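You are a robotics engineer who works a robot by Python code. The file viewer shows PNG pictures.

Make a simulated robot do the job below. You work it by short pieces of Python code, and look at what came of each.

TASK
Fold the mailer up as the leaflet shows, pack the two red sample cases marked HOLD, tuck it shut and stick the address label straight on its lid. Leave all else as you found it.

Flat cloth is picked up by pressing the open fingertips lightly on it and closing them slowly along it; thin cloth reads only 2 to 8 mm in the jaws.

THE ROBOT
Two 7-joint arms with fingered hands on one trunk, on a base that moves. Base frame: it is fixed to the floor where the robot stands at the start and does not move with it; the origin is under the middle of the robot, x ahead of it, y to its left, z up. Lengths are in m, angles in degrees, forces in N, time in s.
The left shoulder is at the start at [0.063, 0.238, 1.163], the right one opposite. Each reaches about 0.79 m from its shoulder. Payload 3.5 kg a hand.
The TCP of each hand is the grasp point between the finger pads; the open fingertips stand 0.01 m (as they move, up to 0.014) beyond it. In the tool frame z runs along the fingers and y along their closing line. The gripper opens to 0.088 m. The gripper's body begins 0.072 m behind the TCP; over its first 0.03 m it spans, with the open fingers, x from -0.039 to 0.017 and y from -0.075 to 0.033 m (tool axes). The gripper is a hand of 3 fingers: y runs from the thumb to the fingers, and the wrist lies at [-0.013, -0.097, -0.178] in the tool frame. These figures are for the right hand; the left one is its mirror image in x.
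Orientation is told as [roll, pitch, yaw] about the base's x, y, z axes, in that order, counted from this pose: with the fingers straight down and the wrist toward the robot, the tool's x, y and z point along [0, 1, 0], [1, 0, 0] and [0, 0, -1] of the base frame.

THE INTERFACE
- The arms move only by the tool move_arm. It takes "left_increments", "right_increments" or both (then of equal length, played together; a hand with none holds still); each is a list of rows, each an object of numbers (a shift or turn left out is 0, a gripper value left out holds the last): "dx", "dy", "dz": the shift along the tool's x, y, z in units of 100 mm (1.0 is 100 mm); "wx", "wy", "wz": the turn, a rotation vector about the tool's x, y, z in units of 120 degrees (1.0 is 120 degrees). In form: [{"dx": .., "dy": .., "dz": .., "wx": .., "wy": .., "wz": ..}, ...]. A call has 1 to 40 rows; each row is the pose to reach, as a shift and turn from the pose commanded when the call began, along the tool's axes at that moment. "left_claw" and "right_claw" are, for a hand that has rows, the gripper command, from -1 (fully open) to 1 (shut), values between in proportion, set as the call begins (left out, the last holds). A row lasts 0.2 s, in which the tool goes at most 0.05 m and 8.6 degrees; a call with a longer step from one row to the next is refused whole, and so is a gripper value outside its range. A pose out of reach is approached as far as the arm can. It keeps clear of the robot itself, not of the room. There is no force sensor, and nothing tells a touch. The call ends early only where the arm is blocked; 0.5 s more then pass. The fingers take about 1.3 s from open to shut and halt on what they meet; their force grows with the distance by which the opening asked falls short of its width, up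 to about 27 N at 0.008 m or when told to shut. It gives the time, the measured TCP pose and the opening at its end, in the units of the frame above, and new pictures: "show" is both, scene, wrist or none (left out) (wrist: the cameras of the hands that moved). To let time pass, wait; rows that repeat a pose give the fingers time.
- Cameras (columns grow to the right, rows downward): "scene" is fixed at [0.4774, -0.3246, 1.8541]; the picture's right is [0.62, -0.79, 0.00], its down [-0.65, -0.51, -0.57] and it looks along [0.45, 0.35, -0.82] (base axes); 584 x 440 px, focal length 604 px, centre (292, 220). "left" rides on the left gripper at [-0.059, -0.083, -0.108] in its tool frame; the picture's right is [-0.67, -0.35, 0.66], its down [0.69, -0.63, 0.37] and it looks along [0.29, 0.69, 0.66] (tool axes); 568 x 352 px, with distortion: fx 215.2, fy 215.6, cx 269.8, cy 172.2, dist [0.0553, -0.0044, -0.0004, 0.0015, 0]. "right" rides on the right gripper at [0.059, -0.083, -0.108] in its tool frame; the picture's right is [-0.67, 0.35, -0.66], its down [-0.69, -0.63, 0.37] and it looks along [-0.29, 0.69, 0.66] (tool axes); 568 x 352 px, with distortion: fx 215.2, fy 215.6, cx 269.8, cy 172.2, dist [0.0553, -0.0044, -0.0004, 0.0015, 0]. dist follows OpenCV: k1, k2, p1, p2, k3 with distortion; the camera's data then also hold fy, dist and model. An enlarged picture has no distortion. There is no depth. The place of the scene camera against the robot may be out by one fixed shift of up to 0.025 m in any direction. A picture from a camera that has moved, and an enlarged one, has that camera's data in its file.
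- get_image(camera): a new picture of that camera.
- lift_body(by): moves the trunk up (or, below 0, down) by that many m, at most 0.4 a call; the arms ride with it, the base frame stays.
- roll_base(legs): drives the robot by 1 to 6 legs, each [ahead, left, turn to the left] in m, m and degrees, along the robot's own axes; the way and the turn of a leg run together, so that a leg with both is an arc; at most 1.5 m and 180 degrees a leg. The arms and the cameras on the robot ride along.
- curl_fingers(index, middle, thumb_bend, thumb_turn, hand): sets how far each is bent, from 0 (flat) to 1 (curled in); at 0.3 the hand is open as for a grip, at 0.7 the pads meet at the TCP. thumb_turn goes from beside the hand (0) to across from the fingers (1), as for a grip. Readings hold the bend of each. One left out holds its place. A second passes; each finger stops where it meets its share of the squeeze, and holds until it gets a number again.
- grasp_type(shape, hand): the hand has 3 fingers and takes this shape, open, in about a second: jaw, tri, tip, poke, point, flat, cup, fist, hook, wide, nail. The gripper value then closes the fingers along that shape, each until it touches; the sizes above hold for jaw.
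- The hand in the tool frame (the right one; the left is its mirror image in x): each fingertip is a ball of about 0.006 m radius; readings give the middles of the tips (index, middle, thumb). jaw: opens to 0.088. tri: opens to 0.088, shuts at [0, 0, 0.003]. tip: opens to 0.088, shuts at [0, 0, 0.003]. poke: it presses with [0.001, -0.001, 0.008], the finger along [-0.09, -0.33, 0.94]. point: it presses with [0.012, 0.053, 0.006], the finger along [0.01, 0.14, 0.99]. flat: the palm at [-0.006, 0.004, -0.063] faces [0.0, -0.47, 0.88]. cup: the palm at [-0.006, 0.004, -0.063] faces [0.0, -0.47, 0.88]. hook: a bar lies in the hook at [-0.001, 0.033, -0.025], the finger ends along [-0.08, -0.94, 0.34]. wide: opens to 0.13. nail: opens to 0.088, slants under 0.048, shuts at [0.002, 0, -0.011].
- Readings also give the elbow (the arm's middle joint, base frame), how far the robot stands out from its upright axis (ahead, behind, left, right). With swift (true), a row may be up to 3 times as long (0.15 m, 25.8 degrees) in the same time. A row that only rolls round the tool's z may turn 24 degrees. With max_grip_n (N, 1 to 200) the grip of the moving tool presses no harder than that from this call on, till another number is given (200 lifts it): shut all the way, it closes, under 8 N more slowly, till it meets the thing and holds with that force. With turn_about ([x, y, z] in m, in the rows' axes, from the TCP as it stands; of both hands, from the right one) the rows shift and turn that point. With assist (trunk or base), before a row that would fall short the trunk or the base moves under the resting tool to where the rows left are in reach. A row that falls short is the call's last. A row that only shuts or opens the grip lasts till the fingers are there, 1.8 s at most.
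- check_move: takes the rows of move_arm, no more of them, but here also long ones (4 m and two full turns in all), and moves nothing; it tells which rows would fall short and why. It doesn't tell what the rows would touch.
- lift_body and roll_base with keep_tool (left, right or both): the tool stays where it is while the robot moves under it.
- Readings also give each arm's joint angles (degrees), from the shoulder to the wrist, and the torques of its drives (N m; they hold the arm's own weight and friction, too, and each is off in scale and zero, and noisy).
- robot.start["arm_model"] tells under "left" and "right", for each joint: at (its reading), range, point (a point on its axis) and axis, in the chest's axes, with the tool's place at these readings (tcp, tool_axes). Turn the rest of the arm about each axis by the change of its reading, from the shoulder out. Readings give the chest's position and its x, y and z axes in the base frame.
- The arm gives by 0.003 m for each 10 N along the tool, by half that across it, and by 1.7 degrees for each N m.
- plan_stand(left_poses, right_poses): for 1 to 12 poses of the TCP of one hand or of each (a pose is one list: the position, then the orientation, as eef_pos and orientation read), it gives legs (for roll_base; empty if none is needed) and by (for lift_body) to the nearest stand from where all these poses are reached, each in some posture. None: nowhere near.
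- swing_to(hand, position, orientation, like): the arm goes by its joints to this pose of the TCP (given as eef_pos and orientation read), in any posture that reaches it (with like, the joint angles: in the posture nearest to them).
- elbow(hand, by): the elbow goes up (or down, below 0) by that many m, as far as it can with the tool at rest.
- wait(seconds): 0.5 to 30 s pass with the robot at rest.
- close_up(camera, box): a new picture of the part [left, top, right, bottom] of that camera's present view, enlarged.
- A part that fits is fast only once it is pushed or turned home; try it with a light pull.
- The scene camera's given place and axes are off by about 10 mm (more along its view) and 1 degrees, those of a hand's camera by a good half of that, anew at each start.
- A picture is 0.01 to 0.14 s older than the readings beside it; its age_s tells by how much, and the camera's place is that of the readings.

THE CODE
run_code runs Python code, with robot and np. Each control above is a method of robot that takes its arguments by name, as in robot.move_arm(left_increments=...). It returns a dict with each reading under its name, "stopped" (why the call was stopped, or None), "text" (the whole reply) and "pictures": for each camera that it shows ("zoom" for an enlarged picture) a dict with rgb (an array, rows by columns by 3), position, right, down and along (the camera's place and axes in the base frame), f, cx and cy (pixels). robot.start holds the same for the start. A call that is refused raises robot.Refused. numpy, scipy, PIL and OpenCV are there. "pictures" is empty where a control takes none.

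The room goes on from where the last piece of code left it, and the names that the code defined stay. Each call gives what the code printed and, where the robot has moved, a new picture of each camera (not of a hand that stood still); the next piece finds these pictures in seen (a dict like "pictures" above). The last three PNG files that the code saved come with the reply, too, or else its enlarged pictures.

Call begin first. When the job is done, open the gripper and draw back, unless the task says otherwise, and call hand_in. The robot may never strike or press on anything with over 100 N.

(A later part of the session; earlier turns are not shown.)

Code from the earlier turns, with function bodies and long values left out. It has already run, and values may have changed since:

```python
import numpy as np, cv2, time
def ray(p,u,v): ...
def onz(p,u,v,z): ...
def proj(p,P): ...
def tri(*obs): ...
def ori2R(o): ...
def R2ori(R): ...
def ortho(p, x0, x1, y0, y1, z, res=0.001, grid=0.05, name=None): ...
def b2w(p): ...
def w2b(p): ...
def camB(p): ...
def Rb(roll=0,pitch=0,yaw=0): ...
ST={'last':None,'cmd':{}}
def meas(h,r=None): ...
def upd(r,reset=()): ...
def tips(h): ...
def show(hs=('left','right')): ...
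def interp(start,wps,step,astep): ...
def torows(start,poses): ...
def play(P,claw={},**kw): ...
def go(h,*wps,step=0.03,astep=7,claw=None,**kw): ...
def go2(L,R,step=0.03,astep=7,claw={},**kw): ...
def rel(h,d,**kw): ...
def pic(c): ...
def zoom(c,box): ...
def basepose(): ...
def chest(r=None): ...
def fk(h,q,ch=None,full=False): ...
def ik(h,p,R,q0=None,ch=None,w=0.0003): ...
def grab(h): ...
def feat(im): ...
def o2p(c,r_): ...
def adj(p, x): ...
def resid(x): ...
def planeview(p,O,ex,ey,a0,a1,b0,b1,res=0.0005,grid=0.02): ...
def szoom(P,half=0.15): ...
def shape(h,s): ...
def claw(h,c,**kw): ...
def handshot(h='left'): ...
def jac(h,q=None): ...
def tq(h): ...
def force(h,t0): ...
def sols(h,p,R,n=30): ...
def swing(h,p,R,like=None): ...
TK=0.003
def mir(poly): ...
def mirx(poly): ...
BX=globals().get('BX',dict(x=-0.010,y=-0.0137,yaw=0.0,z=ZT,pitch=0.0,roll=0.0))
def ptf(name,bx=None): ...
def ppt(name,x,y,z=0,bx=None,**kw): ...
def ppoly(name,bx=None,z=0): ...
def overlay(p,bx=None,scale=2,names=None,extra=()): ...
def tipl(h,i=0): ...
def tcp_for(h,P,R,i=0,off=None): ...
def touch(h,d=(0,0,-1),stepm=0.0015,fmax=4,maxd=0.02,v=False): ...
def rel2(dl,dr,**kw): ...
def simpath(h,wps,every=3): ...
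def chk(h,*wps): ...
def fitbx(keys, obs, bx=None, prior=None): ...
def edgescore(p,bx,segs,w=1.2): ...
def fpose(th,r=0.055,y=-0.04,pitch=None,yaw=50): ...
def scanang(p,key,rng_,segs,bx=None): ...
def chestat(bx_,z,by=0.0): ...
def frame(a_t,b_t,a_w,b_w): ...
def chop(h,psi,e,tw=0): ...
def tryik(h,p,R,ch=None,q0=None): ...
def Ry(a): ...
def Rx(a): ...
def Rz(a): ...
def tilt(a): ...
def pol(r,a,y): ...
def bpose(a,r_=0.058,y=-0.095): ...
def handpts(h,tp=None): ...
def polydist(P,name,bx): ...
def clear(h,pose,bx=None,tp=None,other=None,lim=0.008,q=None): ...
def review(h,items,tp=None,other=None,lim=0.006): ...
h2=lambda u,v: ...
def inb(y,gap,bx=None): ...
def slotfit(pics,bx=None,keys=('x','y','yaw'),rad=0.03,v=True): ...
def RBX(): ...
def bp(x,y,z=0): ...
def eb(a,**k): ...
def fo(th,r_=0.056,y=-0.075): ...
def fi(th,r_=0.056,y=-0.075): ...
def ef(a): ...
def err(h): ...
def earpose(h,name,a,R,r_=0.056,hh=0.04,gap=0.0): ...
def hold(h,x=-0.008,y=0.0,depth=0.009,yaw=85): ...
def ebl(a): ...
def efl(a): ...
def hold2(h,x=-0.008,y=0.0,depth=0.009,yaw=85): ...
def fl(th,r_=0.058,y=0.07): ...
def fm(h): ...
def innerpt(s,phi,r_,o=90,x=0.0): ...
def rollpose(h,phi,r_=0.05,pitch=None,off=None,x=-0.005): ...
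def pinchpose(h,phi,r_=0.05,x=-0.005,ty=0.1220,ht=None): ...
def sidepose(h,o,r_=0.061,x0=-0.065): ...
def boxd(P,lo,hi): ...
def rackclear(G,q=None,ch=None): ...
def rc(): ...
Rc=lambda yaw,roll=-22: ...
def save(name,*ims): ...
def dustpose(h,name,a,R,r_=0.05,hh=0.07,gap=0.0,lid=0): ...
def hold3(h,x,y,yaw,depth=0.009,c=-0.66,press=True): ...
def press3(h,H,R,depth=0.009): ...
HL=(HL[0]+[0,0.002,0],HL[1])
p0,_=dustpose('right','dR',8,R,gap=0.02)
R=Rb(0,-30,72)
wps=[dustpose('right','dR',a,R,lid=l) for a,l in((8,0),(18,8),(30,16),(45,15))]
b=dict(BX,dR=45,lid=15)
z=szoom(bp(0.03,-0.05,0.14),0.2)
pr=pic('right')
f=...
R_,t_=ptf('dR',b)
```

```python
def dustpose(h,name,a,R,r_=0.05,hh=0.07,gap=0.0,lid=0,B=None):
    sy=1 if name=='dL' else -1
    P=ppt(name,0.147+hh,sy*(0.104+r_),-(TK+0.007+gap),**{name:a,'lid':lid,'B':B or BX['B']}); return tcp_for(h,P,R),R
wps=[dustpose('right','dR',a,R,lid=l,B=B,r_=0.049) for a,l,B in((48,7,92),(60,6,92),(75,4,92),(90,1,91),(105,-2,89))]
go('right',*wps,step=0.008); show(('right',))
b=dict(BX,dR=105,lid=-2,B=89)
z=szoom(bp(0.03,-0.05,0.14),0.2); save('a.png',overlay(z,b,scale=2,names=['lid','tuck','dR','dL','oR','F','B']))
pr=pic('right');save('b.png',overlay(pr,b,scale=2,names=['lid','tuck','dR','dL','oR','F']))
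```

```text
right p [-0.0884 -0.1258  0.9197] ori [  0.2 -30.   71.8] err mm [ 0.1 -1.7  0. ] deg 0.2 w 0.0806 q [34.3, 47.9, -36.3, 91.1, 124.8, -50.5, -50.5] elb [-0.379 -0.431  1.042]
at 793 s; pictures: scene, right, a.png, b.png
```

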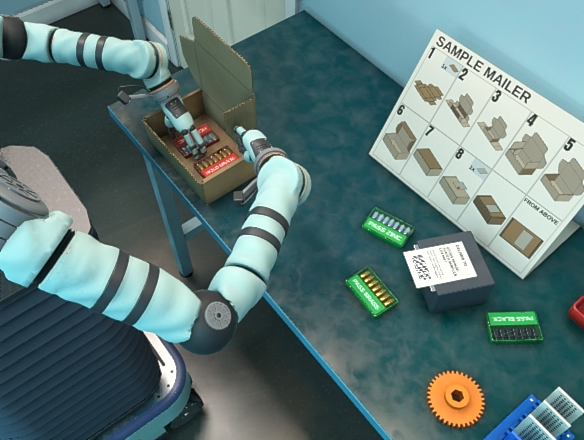

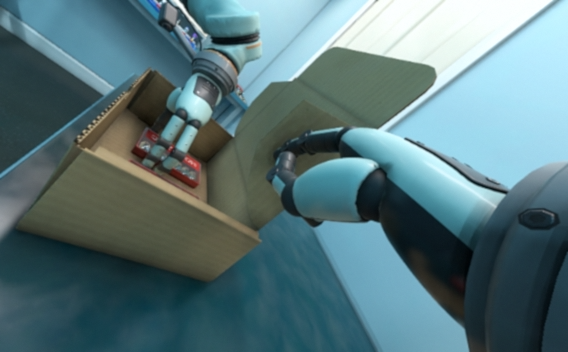

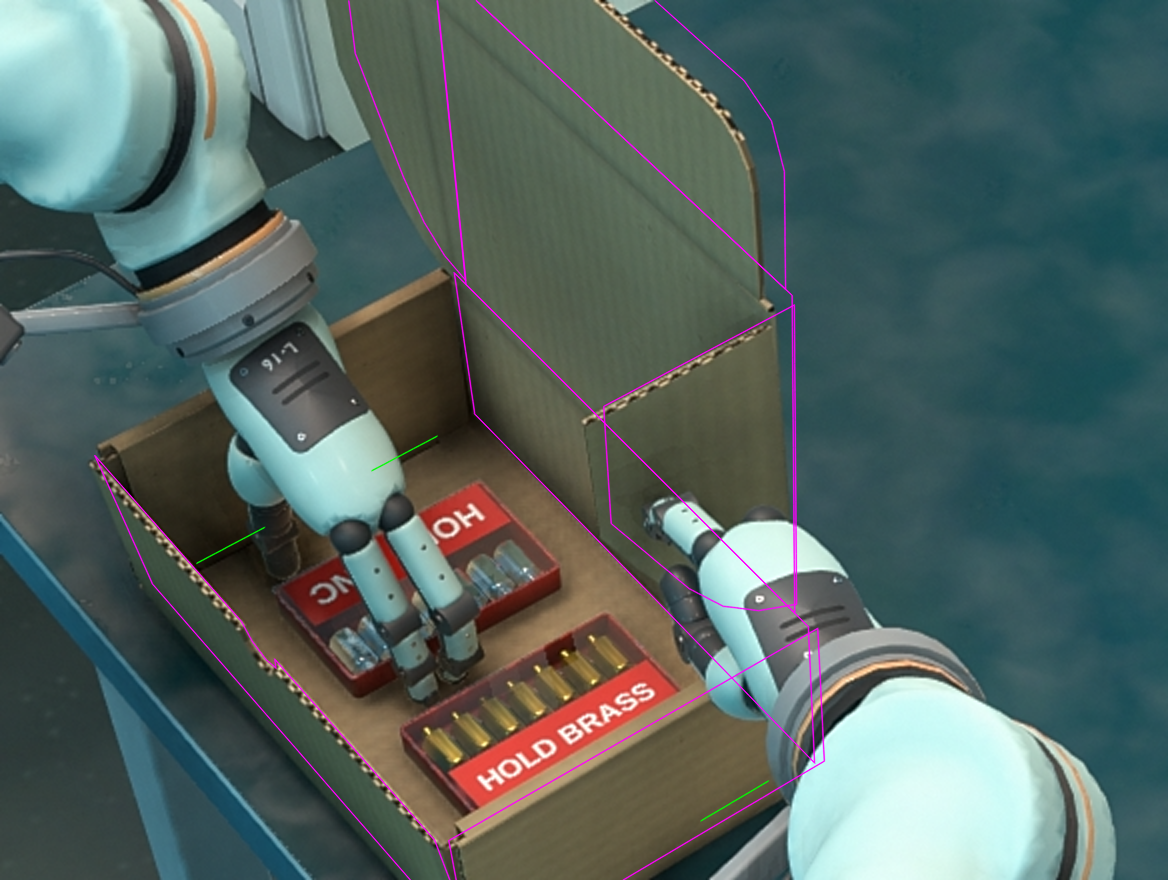

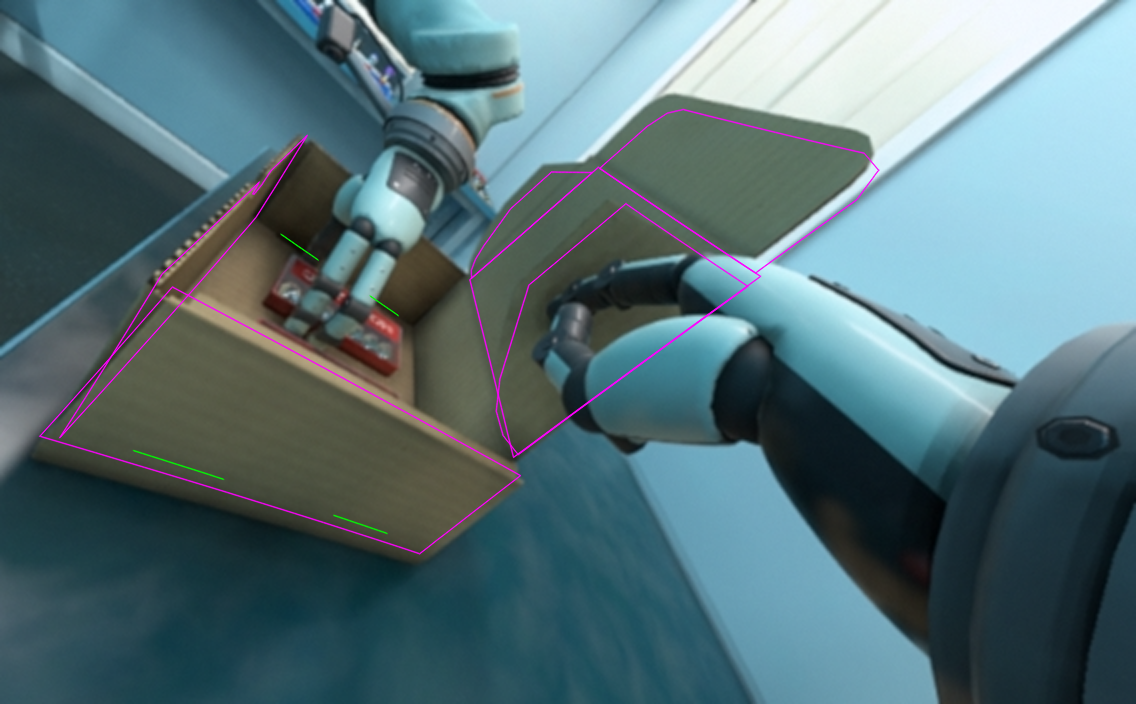

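```python
f=fitbx(['B','lid','dR'],[(z,'dR',(0.263,-0.169,-0.0015),h2(586,420)),(z,'lid',(0.291,-0.104,-0.0015),h2(770,304)),(pr,'dR',(0.263,-0.169,-0.0015),h2(612,199)),(z,'B',(0.147,0.104,0),h2(458,280))],bx=b)
wps=[dustpose('right','dR',a,R,lid=l,B=B,r_=0.047) for a,l,B in((118,-3,90),(132,-5,89))]
go('right',*wps,step=0.006); show(('right',))
b=dict(BX,dR=132,lid=-5,B=89)
z=szoom(bp(0.03,-0.05,0.14),0.2); save('a.png',overlay(z,b,scale=2,names=['lid','tuck','dR','dL','oR','F','B']))
pr=pic('right');save('b.png',overlay(pr,b,scale=2,names=['lid','tuck','dR','dL','oR','F']))
```

```text
{'B': 90.1293, 'lid': -0.3549, 'dR': 106.8163} res [-0.5  0.5  1.9  0.  -0.8 -1.7  2.2  2.9]
right p [-0.0749 -0.106   0.9196] ori [  0.2 -30.1  71.8] err mm [ 0.2 -2.1 -1.6] deg 0.2 w 0.0 q [37.4, 45.0, -37.9, 88.3, 123.0, -50.0, -49.3] elb [-0.363 -0.418  1.041]
at 795 s; pictures: scene, right, a.png, b.png
```

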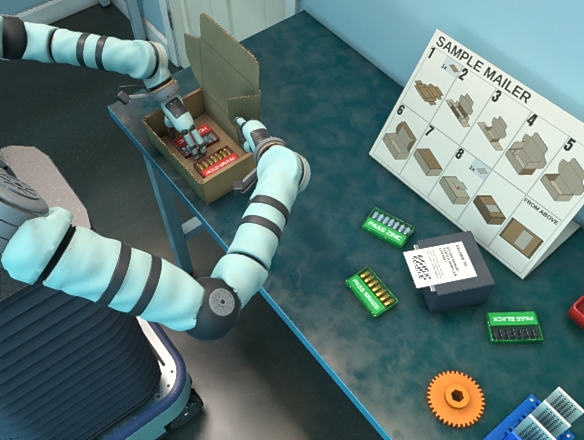

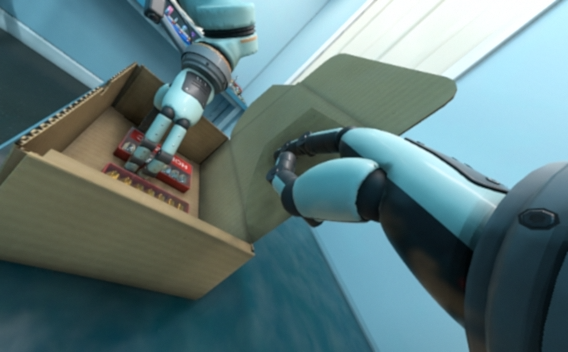

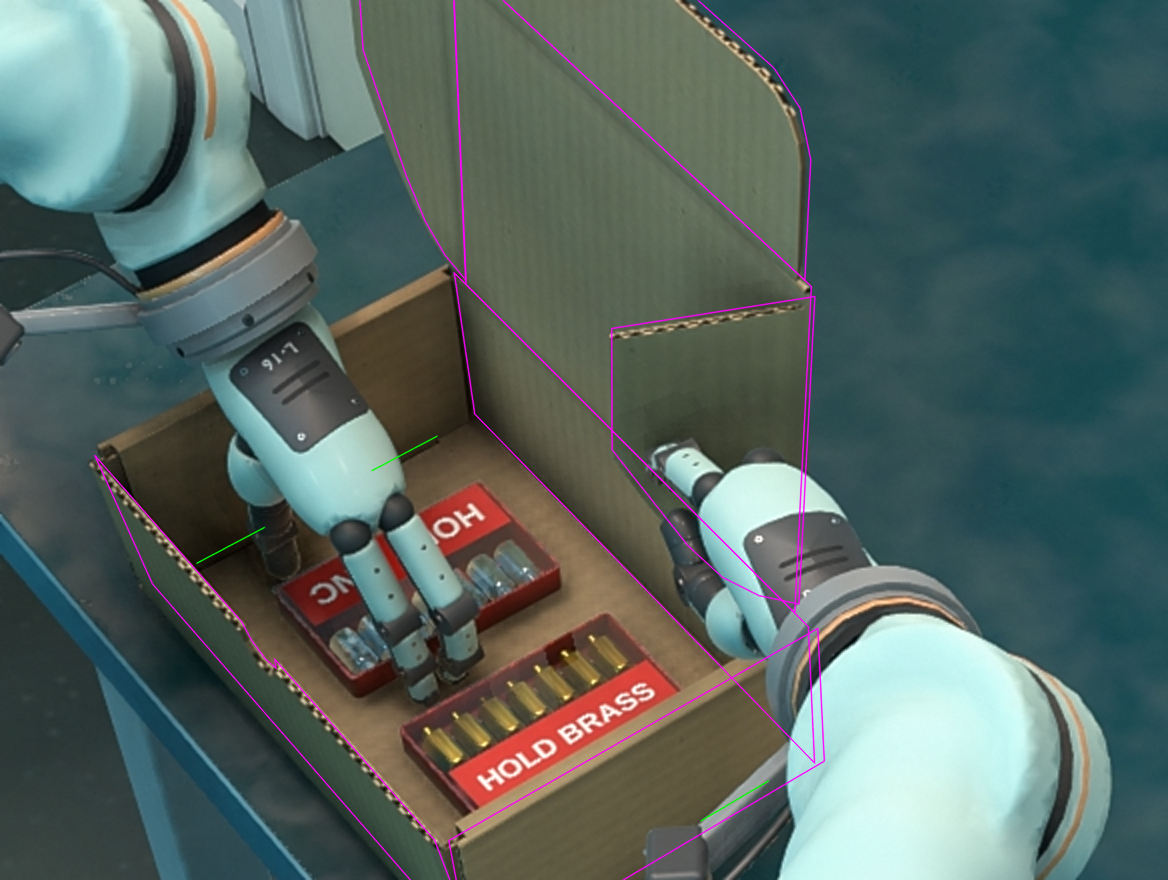

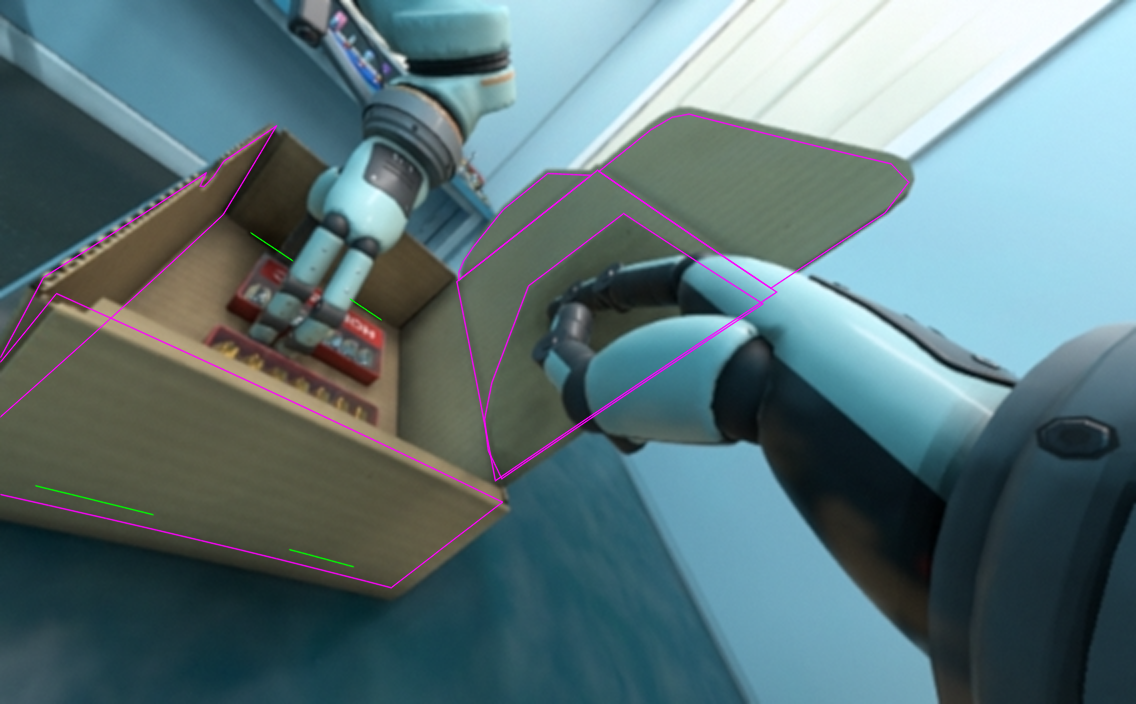

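```python
wps=[dustpose('right','dR',a,R,lid=l,B=B,r_=0.047) for a,l,B in((115,-3,89),(100,-1,89),(85,0,89),(70,0,89))]
go('right',*wps,step=0.01)
b=dict(BX,dR=91,lid=0,B=88)
z=szoom(bp(0.03,-0.05,0.14),0.2); save('a.png',overlay(z,b,scale=2,names=['lid','tuck','dR','dL','oR','F','B']))
pl=pic('left');save('b.png',overlay(pl,b,scale=2,names=['lid','tuck','dR','dL','oR','F']))
```

```text
at 797 s; pictures: scene, right, a.png, b.png
```

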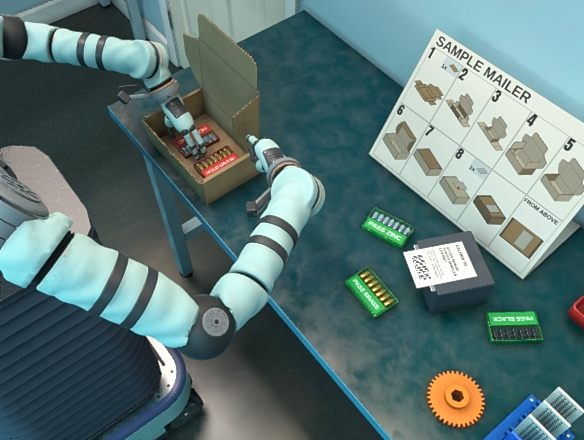

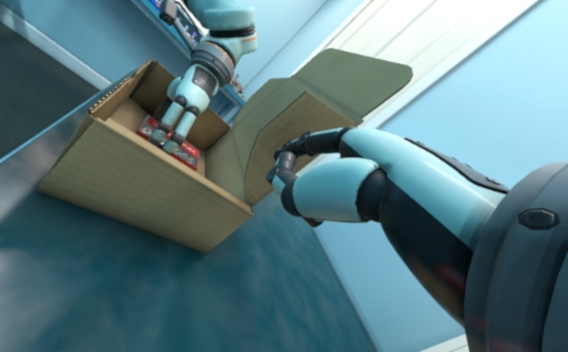

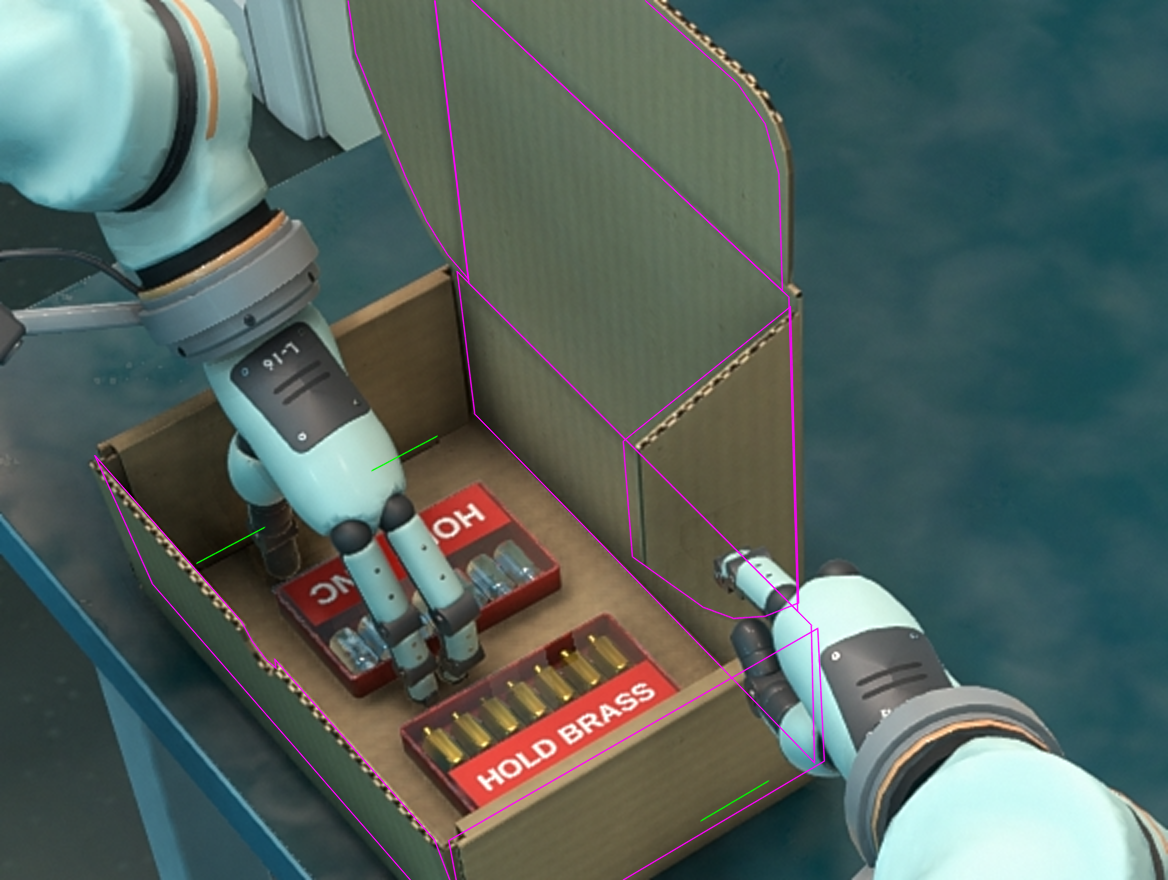

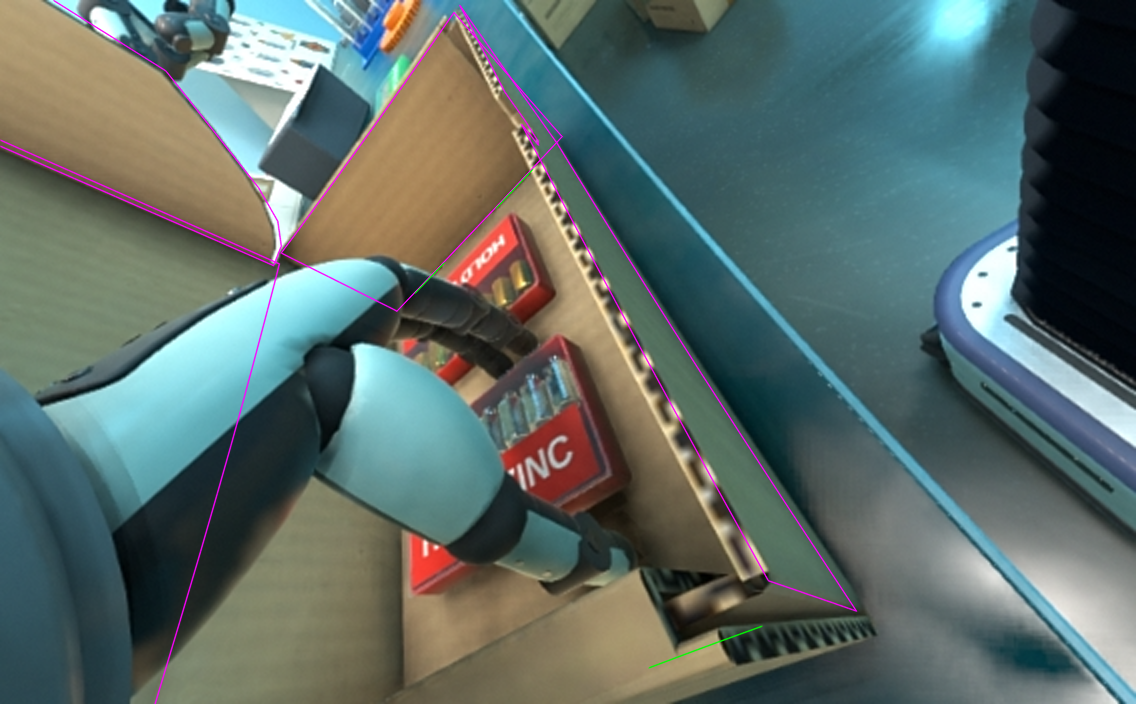

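```python
pr=pic('right')
f=fitbx(['B','lid','dR'],[(z,'dR',(0.263,-0.169,-0.0015),h2(639,447)),(z,'lid',(0.291,-0.104,-0.0015),h2(797,292)),(z,'dR',(0.211,-0.169,-0.0015),h2(644,565)),(z,'B',(0.147,0.104,0),h2(464,279))],bx=b)
b.update(f)
save('b.png',overlay(pr,b,scale=2,names=['lid','tuck','dR','dL','oR','F']))
```

```text
{'B': 88.784, 'lid': -1.9891, 'dR': 86.4695} res [-0.2  0.3  0.2  0.   0.2 -0.2  1.1  2.4]
at 797 s; pictures: b.png
```

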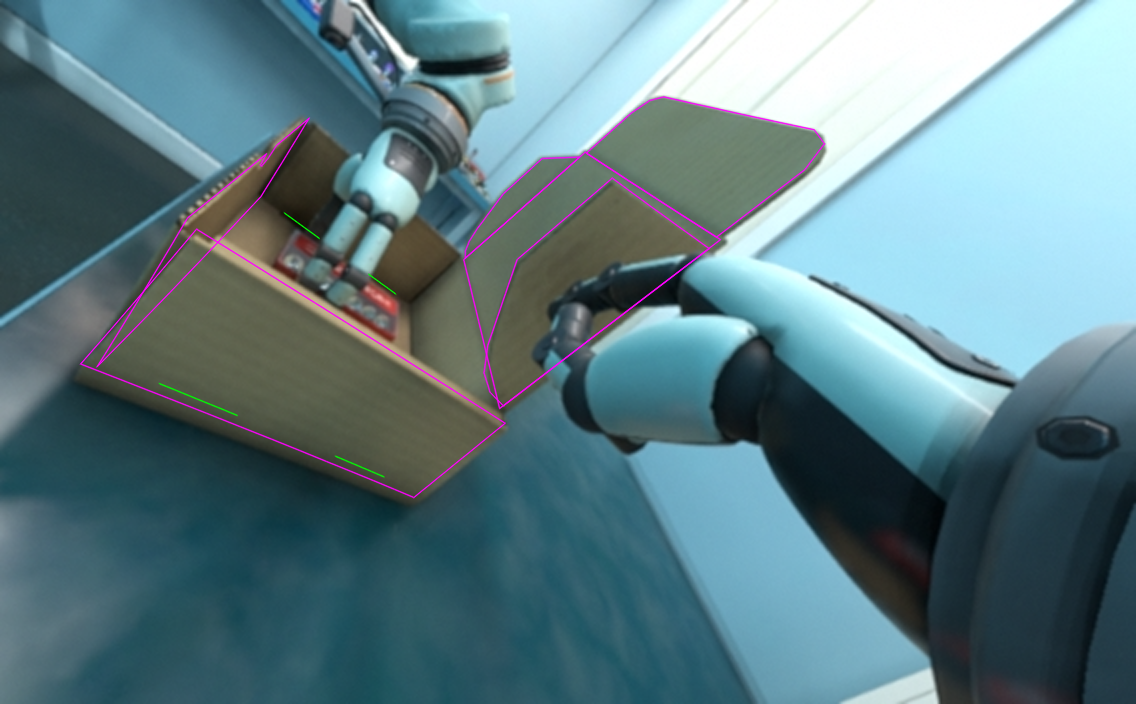

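```python
wps=[dustpose('right','dR',a,R,lid=l,B=B,r_=0.047) for a,l,B in((85,-2,89),(100,-2,89),(118,-3,89),(132,-5,89),(140,-6.5,88.5))]
go('right',*wps,step=0.008); show(('right',))
b=dict(BX,dR=140,lid=-6.5,B=88.5)
z=szoom(bp(0.03,-0.05,0.14),0.2); save('a.png',overlay(z,b,scale=2,names=['lid','tuck','dR','dL','oR','F','B']))
wps=[dustpose('right','dR',a,R,lid=l,B=B,r_=0.047) for a,l,B in((130,-5,89),(115,-3,89),(100,-2,89),(85,-2,89),(70,0,89))]
go('right',*wps,step=0.01)
b=dict(BX,dR=94,lid=-2.5,B=88.5)
z=szoom(bp(0.03,-0.05,0.14),0.2); save('b.png',overlay(z,b,scale=2,names=['lid','tuck','dR','dL','oR','F','B']))
```

```text
right p [-0.0686 -0.1007  0.9203] ori [  0.1 -29.9  71.8] err mm [ 0.5 -1.  -0.8] deg 0.2 w 0.0 q [38.7, 44.1, -38.6, 86.8, 123.0, -49.9, -49.4] elb [-0.357 -0.41   1.043]
at 802 s; pictures: scene, right, a.png, b.png
```

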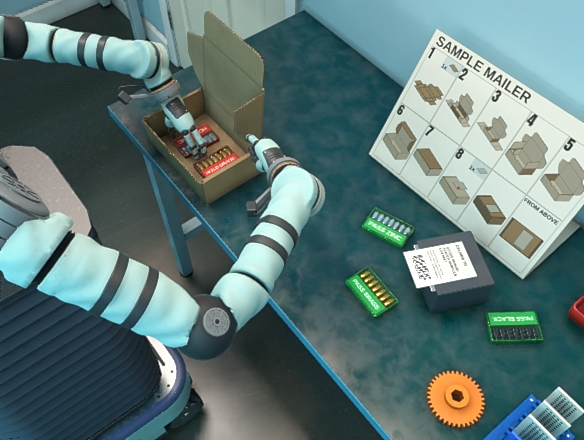

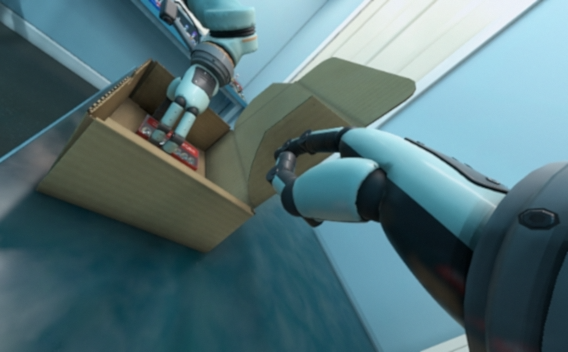

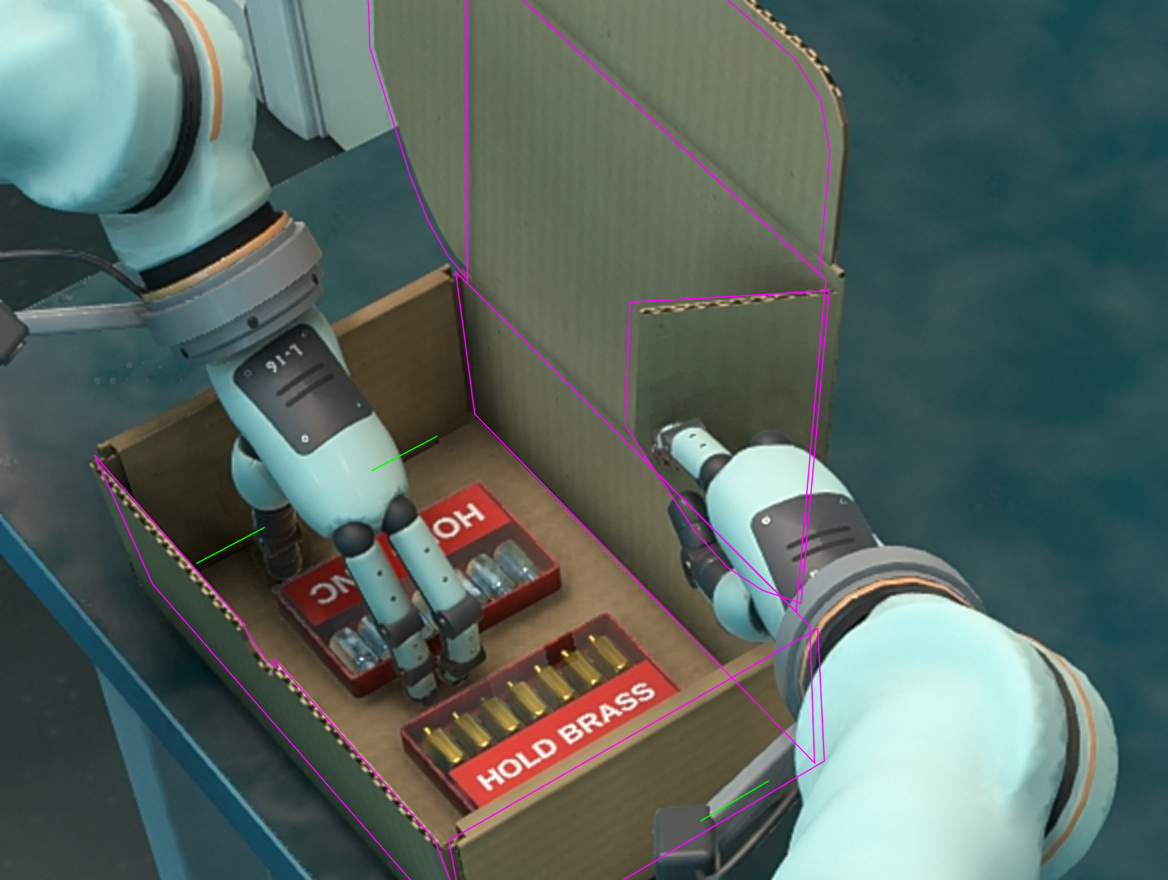

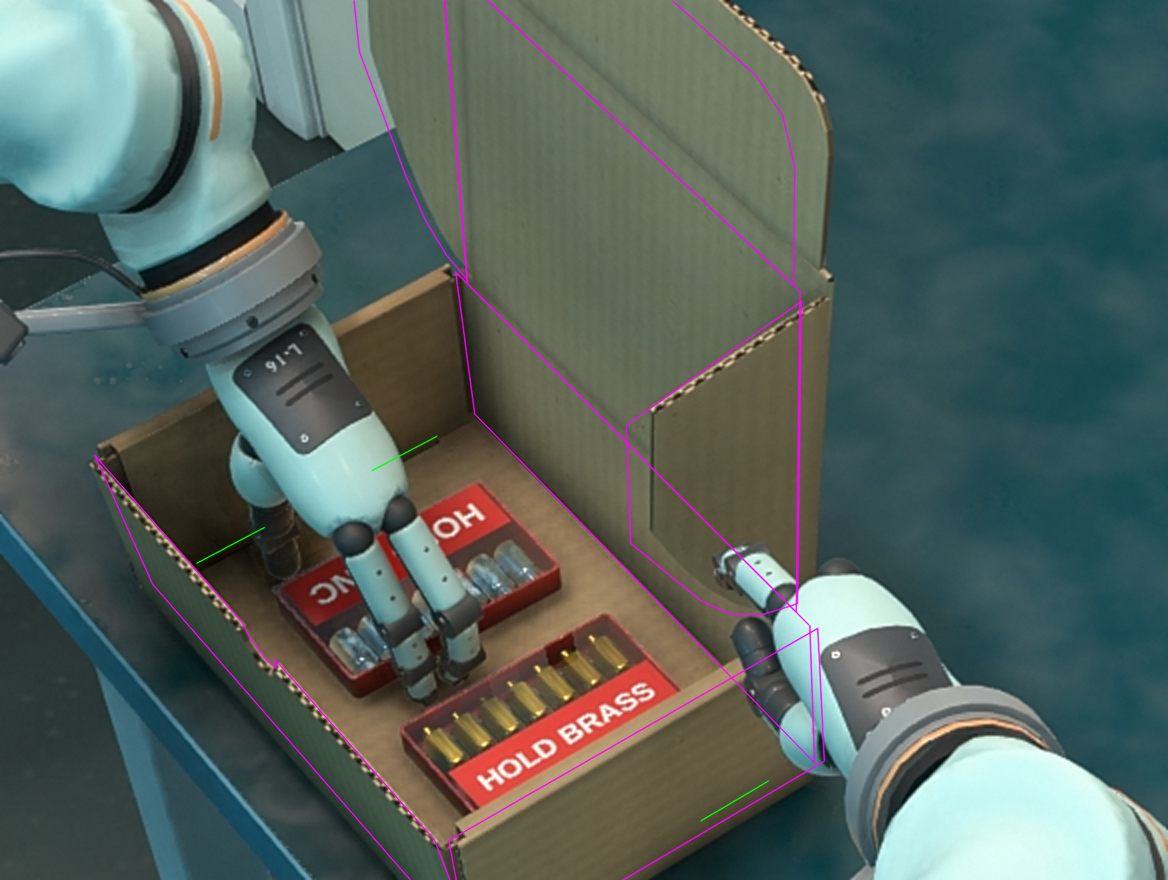

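```python
f=fitbx(['B','lid','dR'],[(z,'dR',(0.263,-0.169,-0.0015),h2(653,409)),(z,'lid',(0.291,-0.104,-0.0015),h2(827,276)),(z,'dR',(0.211,-0.169,-0.0015),h2(651,529)),(z,'B',(0.147,0.104,0),h2(468,277))],bx=b)
BX.update(f)
rel('right',[-0.04,-0.08,0.05])
go('right',(np.array([-0.16,-0.22,1.0]),Rb(0,0,70)))
shape('right','jaw'); claw('right',-0.66)
rel('left',[0,0,0.03],step=0.01); rel('left',[0,0,0.09])
go('left',(np.array([-0.15,0.22,1.0]),Rb(0,0,-70)))
shape('left','point')
pl=pic('left'); pr=pic('right')
print(ST['last']['left_fingertips'],ST['last']['right_fingertips'])
z=szoom(bp(0.0,0,0.03),0.14); save('a.png',overlay(z,scale=2))
for yaw in(70,80):
    R=RBX()@Rb(0,0,yaw)
    H=bp(-0.028,-0.043,0.010); print(yaw,(H+np.array(ST['last']['right_fingertips'])@R.T-bp(0,0,0)).round(3).tolist()); review('right',[((H+[0,0,0.11],R),),((H+[0,0,0.05],R),),((H,R),),((H,R),{'B':92,'lid':8})],lim=0.015)
```

```text
{'B': 86.9532, 'lid': -4.3709, 'dR': 93.3167} res [-0.1 -0.   1.7  0.6 -1.3  1.2  1.7  2.1]
[[-0.0122, 0.0564, -0.0015], [0.0086, -0.0062, -0.0452], [-0.0157, 0.0284, -0.023]] [[0.0042, 0.0424, 0.0036], [-0.0097, 0.0439, 0.0025], [-0.0001, -0.0429, 0.0023]]
70 [[-0.017, -0.002, 0.006], [-0.004, -0.005, 0.008], [-0.043, -0.083, 0.008]]
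 [57, 41, -59, 105, 85, -66, 16]  {}
 [51, 38, -61, 99, 80, -61, 9]  {'thumb>sR': 14, 'thumbtip>sR': 14, 'thumb>iR': 13, 'thumbtip>iR': 13}
 [48, 35, -62, 92, 76, -55, 3]  {'indextip>base': 0, 'middletip>base': 2, 'thumbtip>base': 2, 'thumb>iR': 13, 'thumbtip>iR': 13, 'indextip>bench': 3, 'middletip>bench': 5, 'thumbtip>bench': 5}
{'B': 92, 'lid': 8} [48, 35, -62, 92, 76, -55, 3]  {'indextip>base': 0, 'middletip>base': 2, 'thumbtip>base': 2, 'thumb>iR': 13, 'thumbtip>iR': 13, 'flange>dR': -8, 'wrist>dR': -3, 'indextip>bench': 3, 'middletip>bench': 5, 'thumbtip>bench': 5}
80 [[-0.025, -0.001, 0.006], [-0.011, -0.001, 0.008], [-0.035, -0.085, 0.008]]
 [58, 41, -58, 101, 95, -68, 1]  {}
 [52, 37, -60, 95, 90, -63, -6]  {'thumb>sR': 12, 'thumbtip>sR': 12, 'thumb>iR': 11, 'thumbtip>iR': 11, 'flange>dR': 14}
 [49, 33, -61, 88, 87, -58, -13]  {'indextip>base': 0, 'middletip>base': 2, 'thumbtip>base': 2, 'thumb>eFR': 15, 'thumbtip>eFR': 15, 'thumb>iR': 11, 'thumbtip>iR': 11, 'flange>dR': 11, 'indextip>bench': 3, 'middletip>bench': 5, 'thumbtip>bench': 5}
{'B': 92, 'lid': 8} [49, 33, -61, 88, 87, -58, -13]  {'indextip>base': 0, 'middletip>base': 2, 'thumbtip>base': 2, 'thumb>eFR': 15, 'thumbtip>eFR': 15, 'thumb>iR': 11, 'thumbtip>iR': 11, 'palm>dR': 13, 'flange>dR': -11, 'wrist>dR': -13, 'indextip>bench': 3, 'middletip>bench': 5, 'thumbtip>bench': 5}
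at 813 s; pictures: scene, right, left, a.png
```

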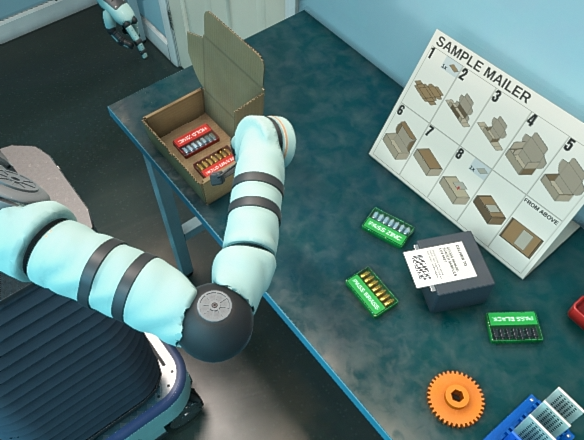

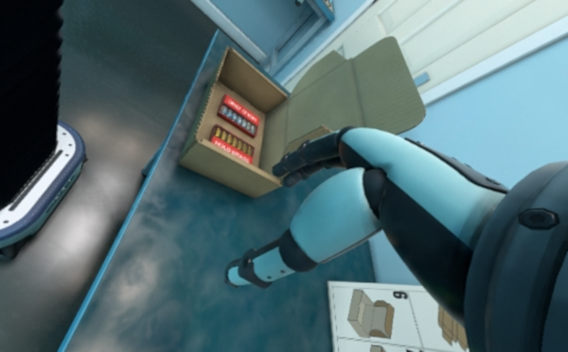

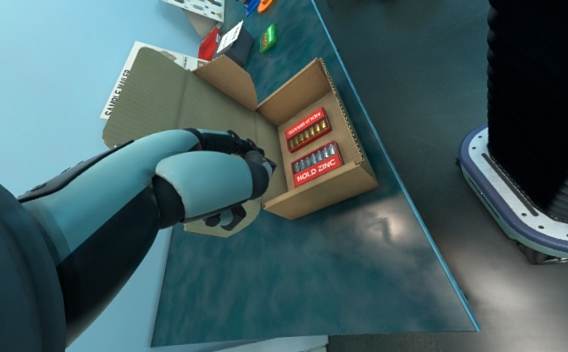

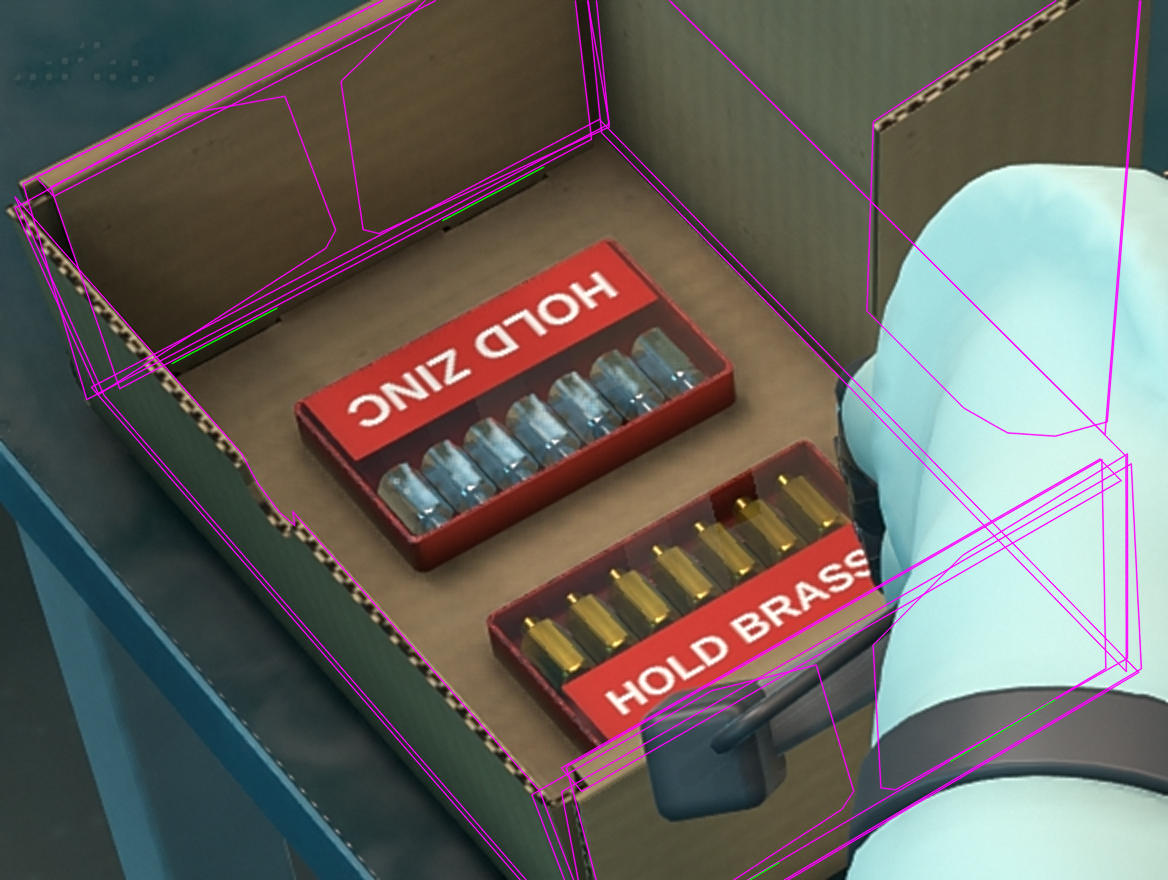

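```python
R=RBX()@Rb(0,0,70); H=bp(-0.039,-0.043,0.010)
review('right',[((H+[0,0,0.11],R),),((H+[0,0,0.05],R),),((H,R),),((H,R),{'B':92,'lid':6})],lim=0.012)
HR=(H,R)
RL=Rb(0,-30,-72)
items=[]
for a,l,B,g in((0,-4,87,0.02),(0,-4,87,0),(15,2,91,0),(35,6,92,0),(60,6,92,0),(90,1,91,0),(118,-4,89,0),(140,-9,88,0)):
    items.append((dustpose('left','dL',a,RL,gap=g,lid=l,B=B,r_=0.049),{'dL':a,'lid':l,'B':B}))
review('left',items,other=HR,lim=0.01)
```

```text
[56, 42, -58, 107, 84, -68, 18]  {}
 [50, 38, -60, 101, 78, -62, 11]  {}
 [46, 35, -62, 95, 74, -56, 5]  {'indextip>base': 0, 'middletip>base': 2, 'thumbtip>base': 2, 'thumb>F': 12, 'thumbtip>F': 12, 'indextip>bench': 3, 'middletip>bench': 5, 'thumbtip>bench': 5}
{'B': 92, 'lid': 6} [46, 35, -62, 95, 74, -56, 5]  {'indextip>base': 0, 'middletip>base': 2, 'thumbtip>base': 2, 'thumb>F': 12, 'thumbtip>F': 12, 'flange>dR': 5, 'wrist>dR': 9, 'indextip>bench': 3, 'middletip>bench': 5, 'thumbtip>bench': 5}
{'dL': 0, 'lid': -4, 'B': 87} [43, 38, -20, 54, 135, -82, -60]  {}
{'dL': 0, 'lid': -4, 'B': 87} [39, 40, -19, 63, 134, -79, -57]  {'index>dL': -6, 'indextip>dL': -3}
{'dL': 15, 'lid': 2, 'B': 91} [32, 43, -19, 74, 133, -76, -55]  {'index>dL': 2, 'indextip>dL': 1}
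{'dL': 35, 'lid': 6, 'B': 92} [28, 45, -18, 81, 131, -73, -53]  {'index>dL': 5, 'indextip>dL': 1}
{'dL': 60, 'lid': 6, 'B': 92} [25, 45, -18, 86, 128, -70, -52]  {'index>dL': 7, 'indextip>dL': 1}
{'dL': 90, 'lid': 1, 'B': 91} [25, 44, -20, 89, 125, -67, -49]  {'index>dL': 7, 'indextip>dL': 1}
{'dL': 118, 'lid': -4, 'B': 89} [28, 42, -22, 88, 122, -65, -47]  {'index>dL': 7, 'indextip>dL': 1}
{'dL': 140, 'lid': -9, 'B': 88} [32, 39, -23, 84, 120, -65, -47]  {'index>dL': 8, 'indextip>dL': 1}
at 813 s; pictures: none, as the robot has not moved
```

```python
go('right',(np.array([-0.19,-0.14,1.0]),HR[1]),(H+[-0.01,0,0.15],HR[1]))
go('right',(H+[0,0,0.11],HR[1]),(H+[0,0,0.02],HR[1]),step=0.02)
print((tips('right')-bp(0,0,0)).round(3))
press3('right',*HR,depth=0.008)
p0,_=dustpose('left','dL',0,RL,gap=0.02,lid=-4,B=87,r_=0.049)
wps=[(np.array([-0.12,0.30,0.97]),RL),(p0+[-0.03,0.07,0.03],RL),(p0+[0,0.05,0.0],RL),(p0,RL)]
review('left',[(w,) for w in wps],lim=0.015)
go('left',*wps); show(); print(tips('left')[0], tipl('left'))
z=szoom(bp(0.03,0.07,0.12),0.2); save('a.png',overlay(z,scale=2,names=['lid','tuck','dR','dL','oL','F','B']))
```

```text
[[-0.029 -0.004  0.027]
 [-0.015 -0.008  0.028]
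 [-0.054 -0.086  0.029]]
hold right [[-0.029, -0.001, 0.007], [-0.016, -0.006, 0.009], [-0.054, -0.083, 0.008]] [-5.5 -4.4 22.1] err 7.9117603398573975
 [20, 57, -8, 88, 143, -81, -50]  {}
 [38, 46, -15, 60, 141, -89, -56]  {}
 [46, 39, -17, 45, 139, -90, -63]  {}
 [44, 37, -19, 54, 134, -82, -59]  {'index>dL': 13, 'thumbtip>dL': 14}
left p [-0.0029  0.2215  0.9135] ori [  0.  -29.8 -72.1] err mm [-0.4  0.8  1. ] deg 0.2 w 0.0001 q [43.1, 39.5, -22.2, 56.3, 136.2, -79.7, -59.6] elb [-0.332  0.396  1.053]
right p [-0.1545 -0.0223  0.8128] ori [-0.2 -0.9 70. ] err mm [-0.5 -0.4  8.8] deg 0.9 w 0.0734 q [47.2, 36.1, -64.0, 95.5, 73.3, -53.3, 5.5] elb [-0.323 -0.361  1.038]
[-0.0005  0.1739  0.9404] [-0.0124  0.0533 -0.0005]
at 823 s; pictures: scene, right, left, a.png
```

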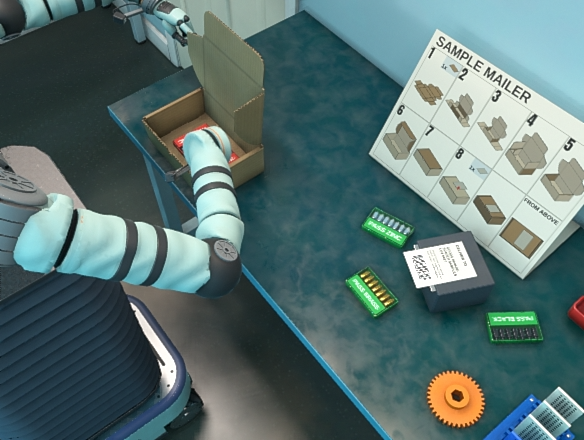

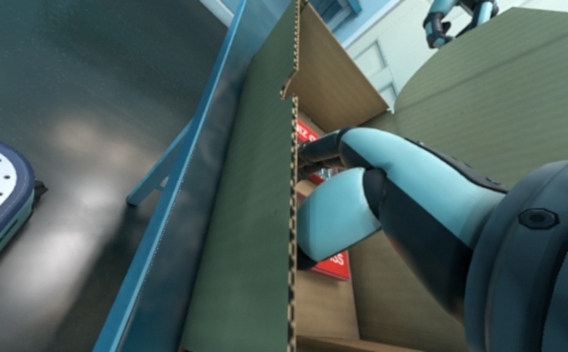

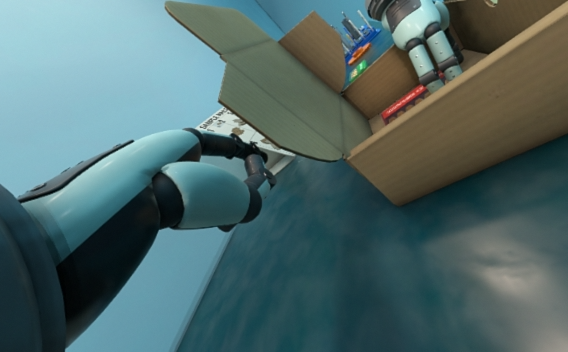

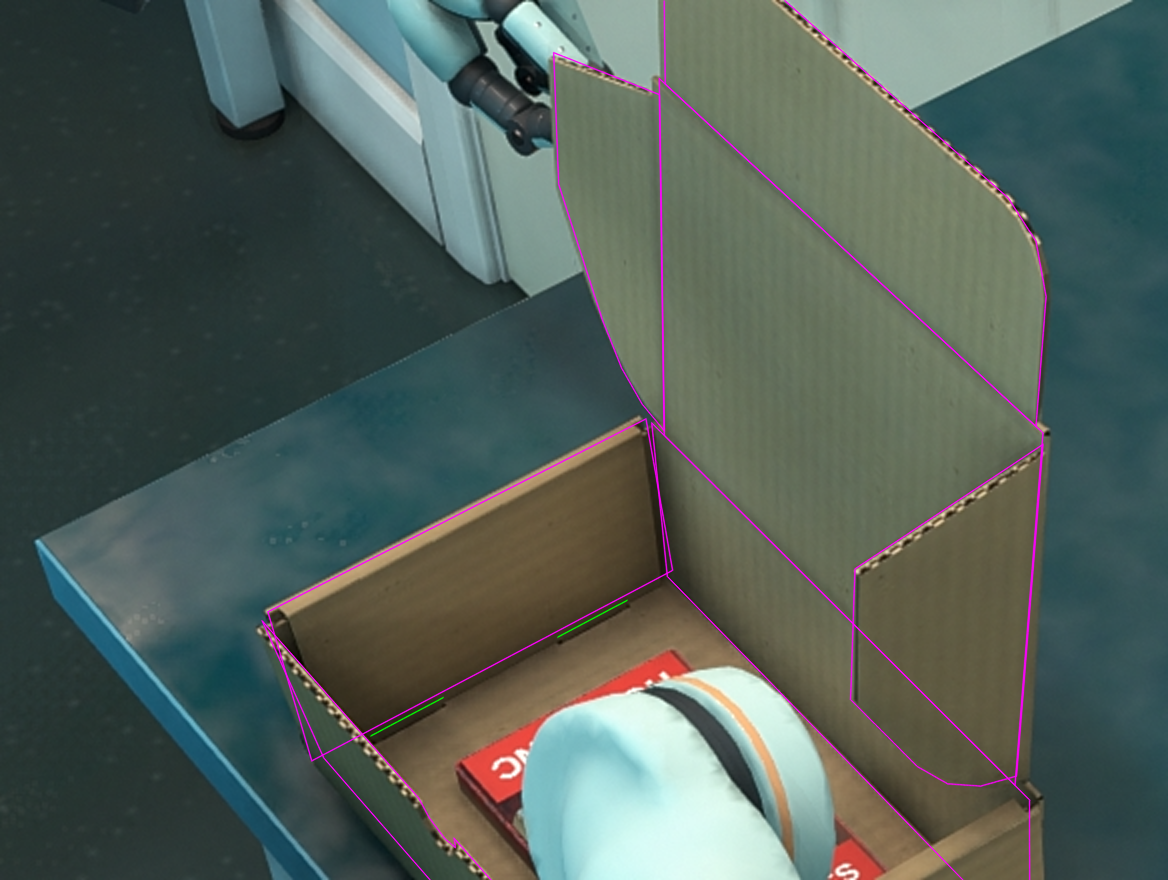

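```python
wps=[dustpose('left','dL',a,RL,lid=l,B=B,r_=0.048) for a,l,B in((0,-4,87),(15,1,91),(35,5,92),(48,5,92),(60,4,92),(75,2,92),(90,-1,91),(105,-3,90))]
go('left',*wps,step=0.008); show(('left',))
b=dict(BX,dL=105,lid=-3,B=90)
z=szoom(bp(0.03,0.05,0.14),0.2); save('a.png',overlay(z,b,scale=2,names=['lid','tuck','dR','dL','oL','F','B']))
pl=pic('left');save('b.png',overlay(pl,b,scale=2,names=['lid','tuck','dR','dL','oL','F']))
```

```text
left p [-0.0885  0.1686  0.9154] ori [ -0.1 -29.9 -72.1] err mm [-0.5  0.2 -3.3] deg 0.2 w 0.0001 q [27.8, 45.4, -24.0, 89.4, 125.0, -62.6, -49.3] elb [-0.4    0.433  1.026]
at 827 s; pictures: scene, left, a.png, b.png
```

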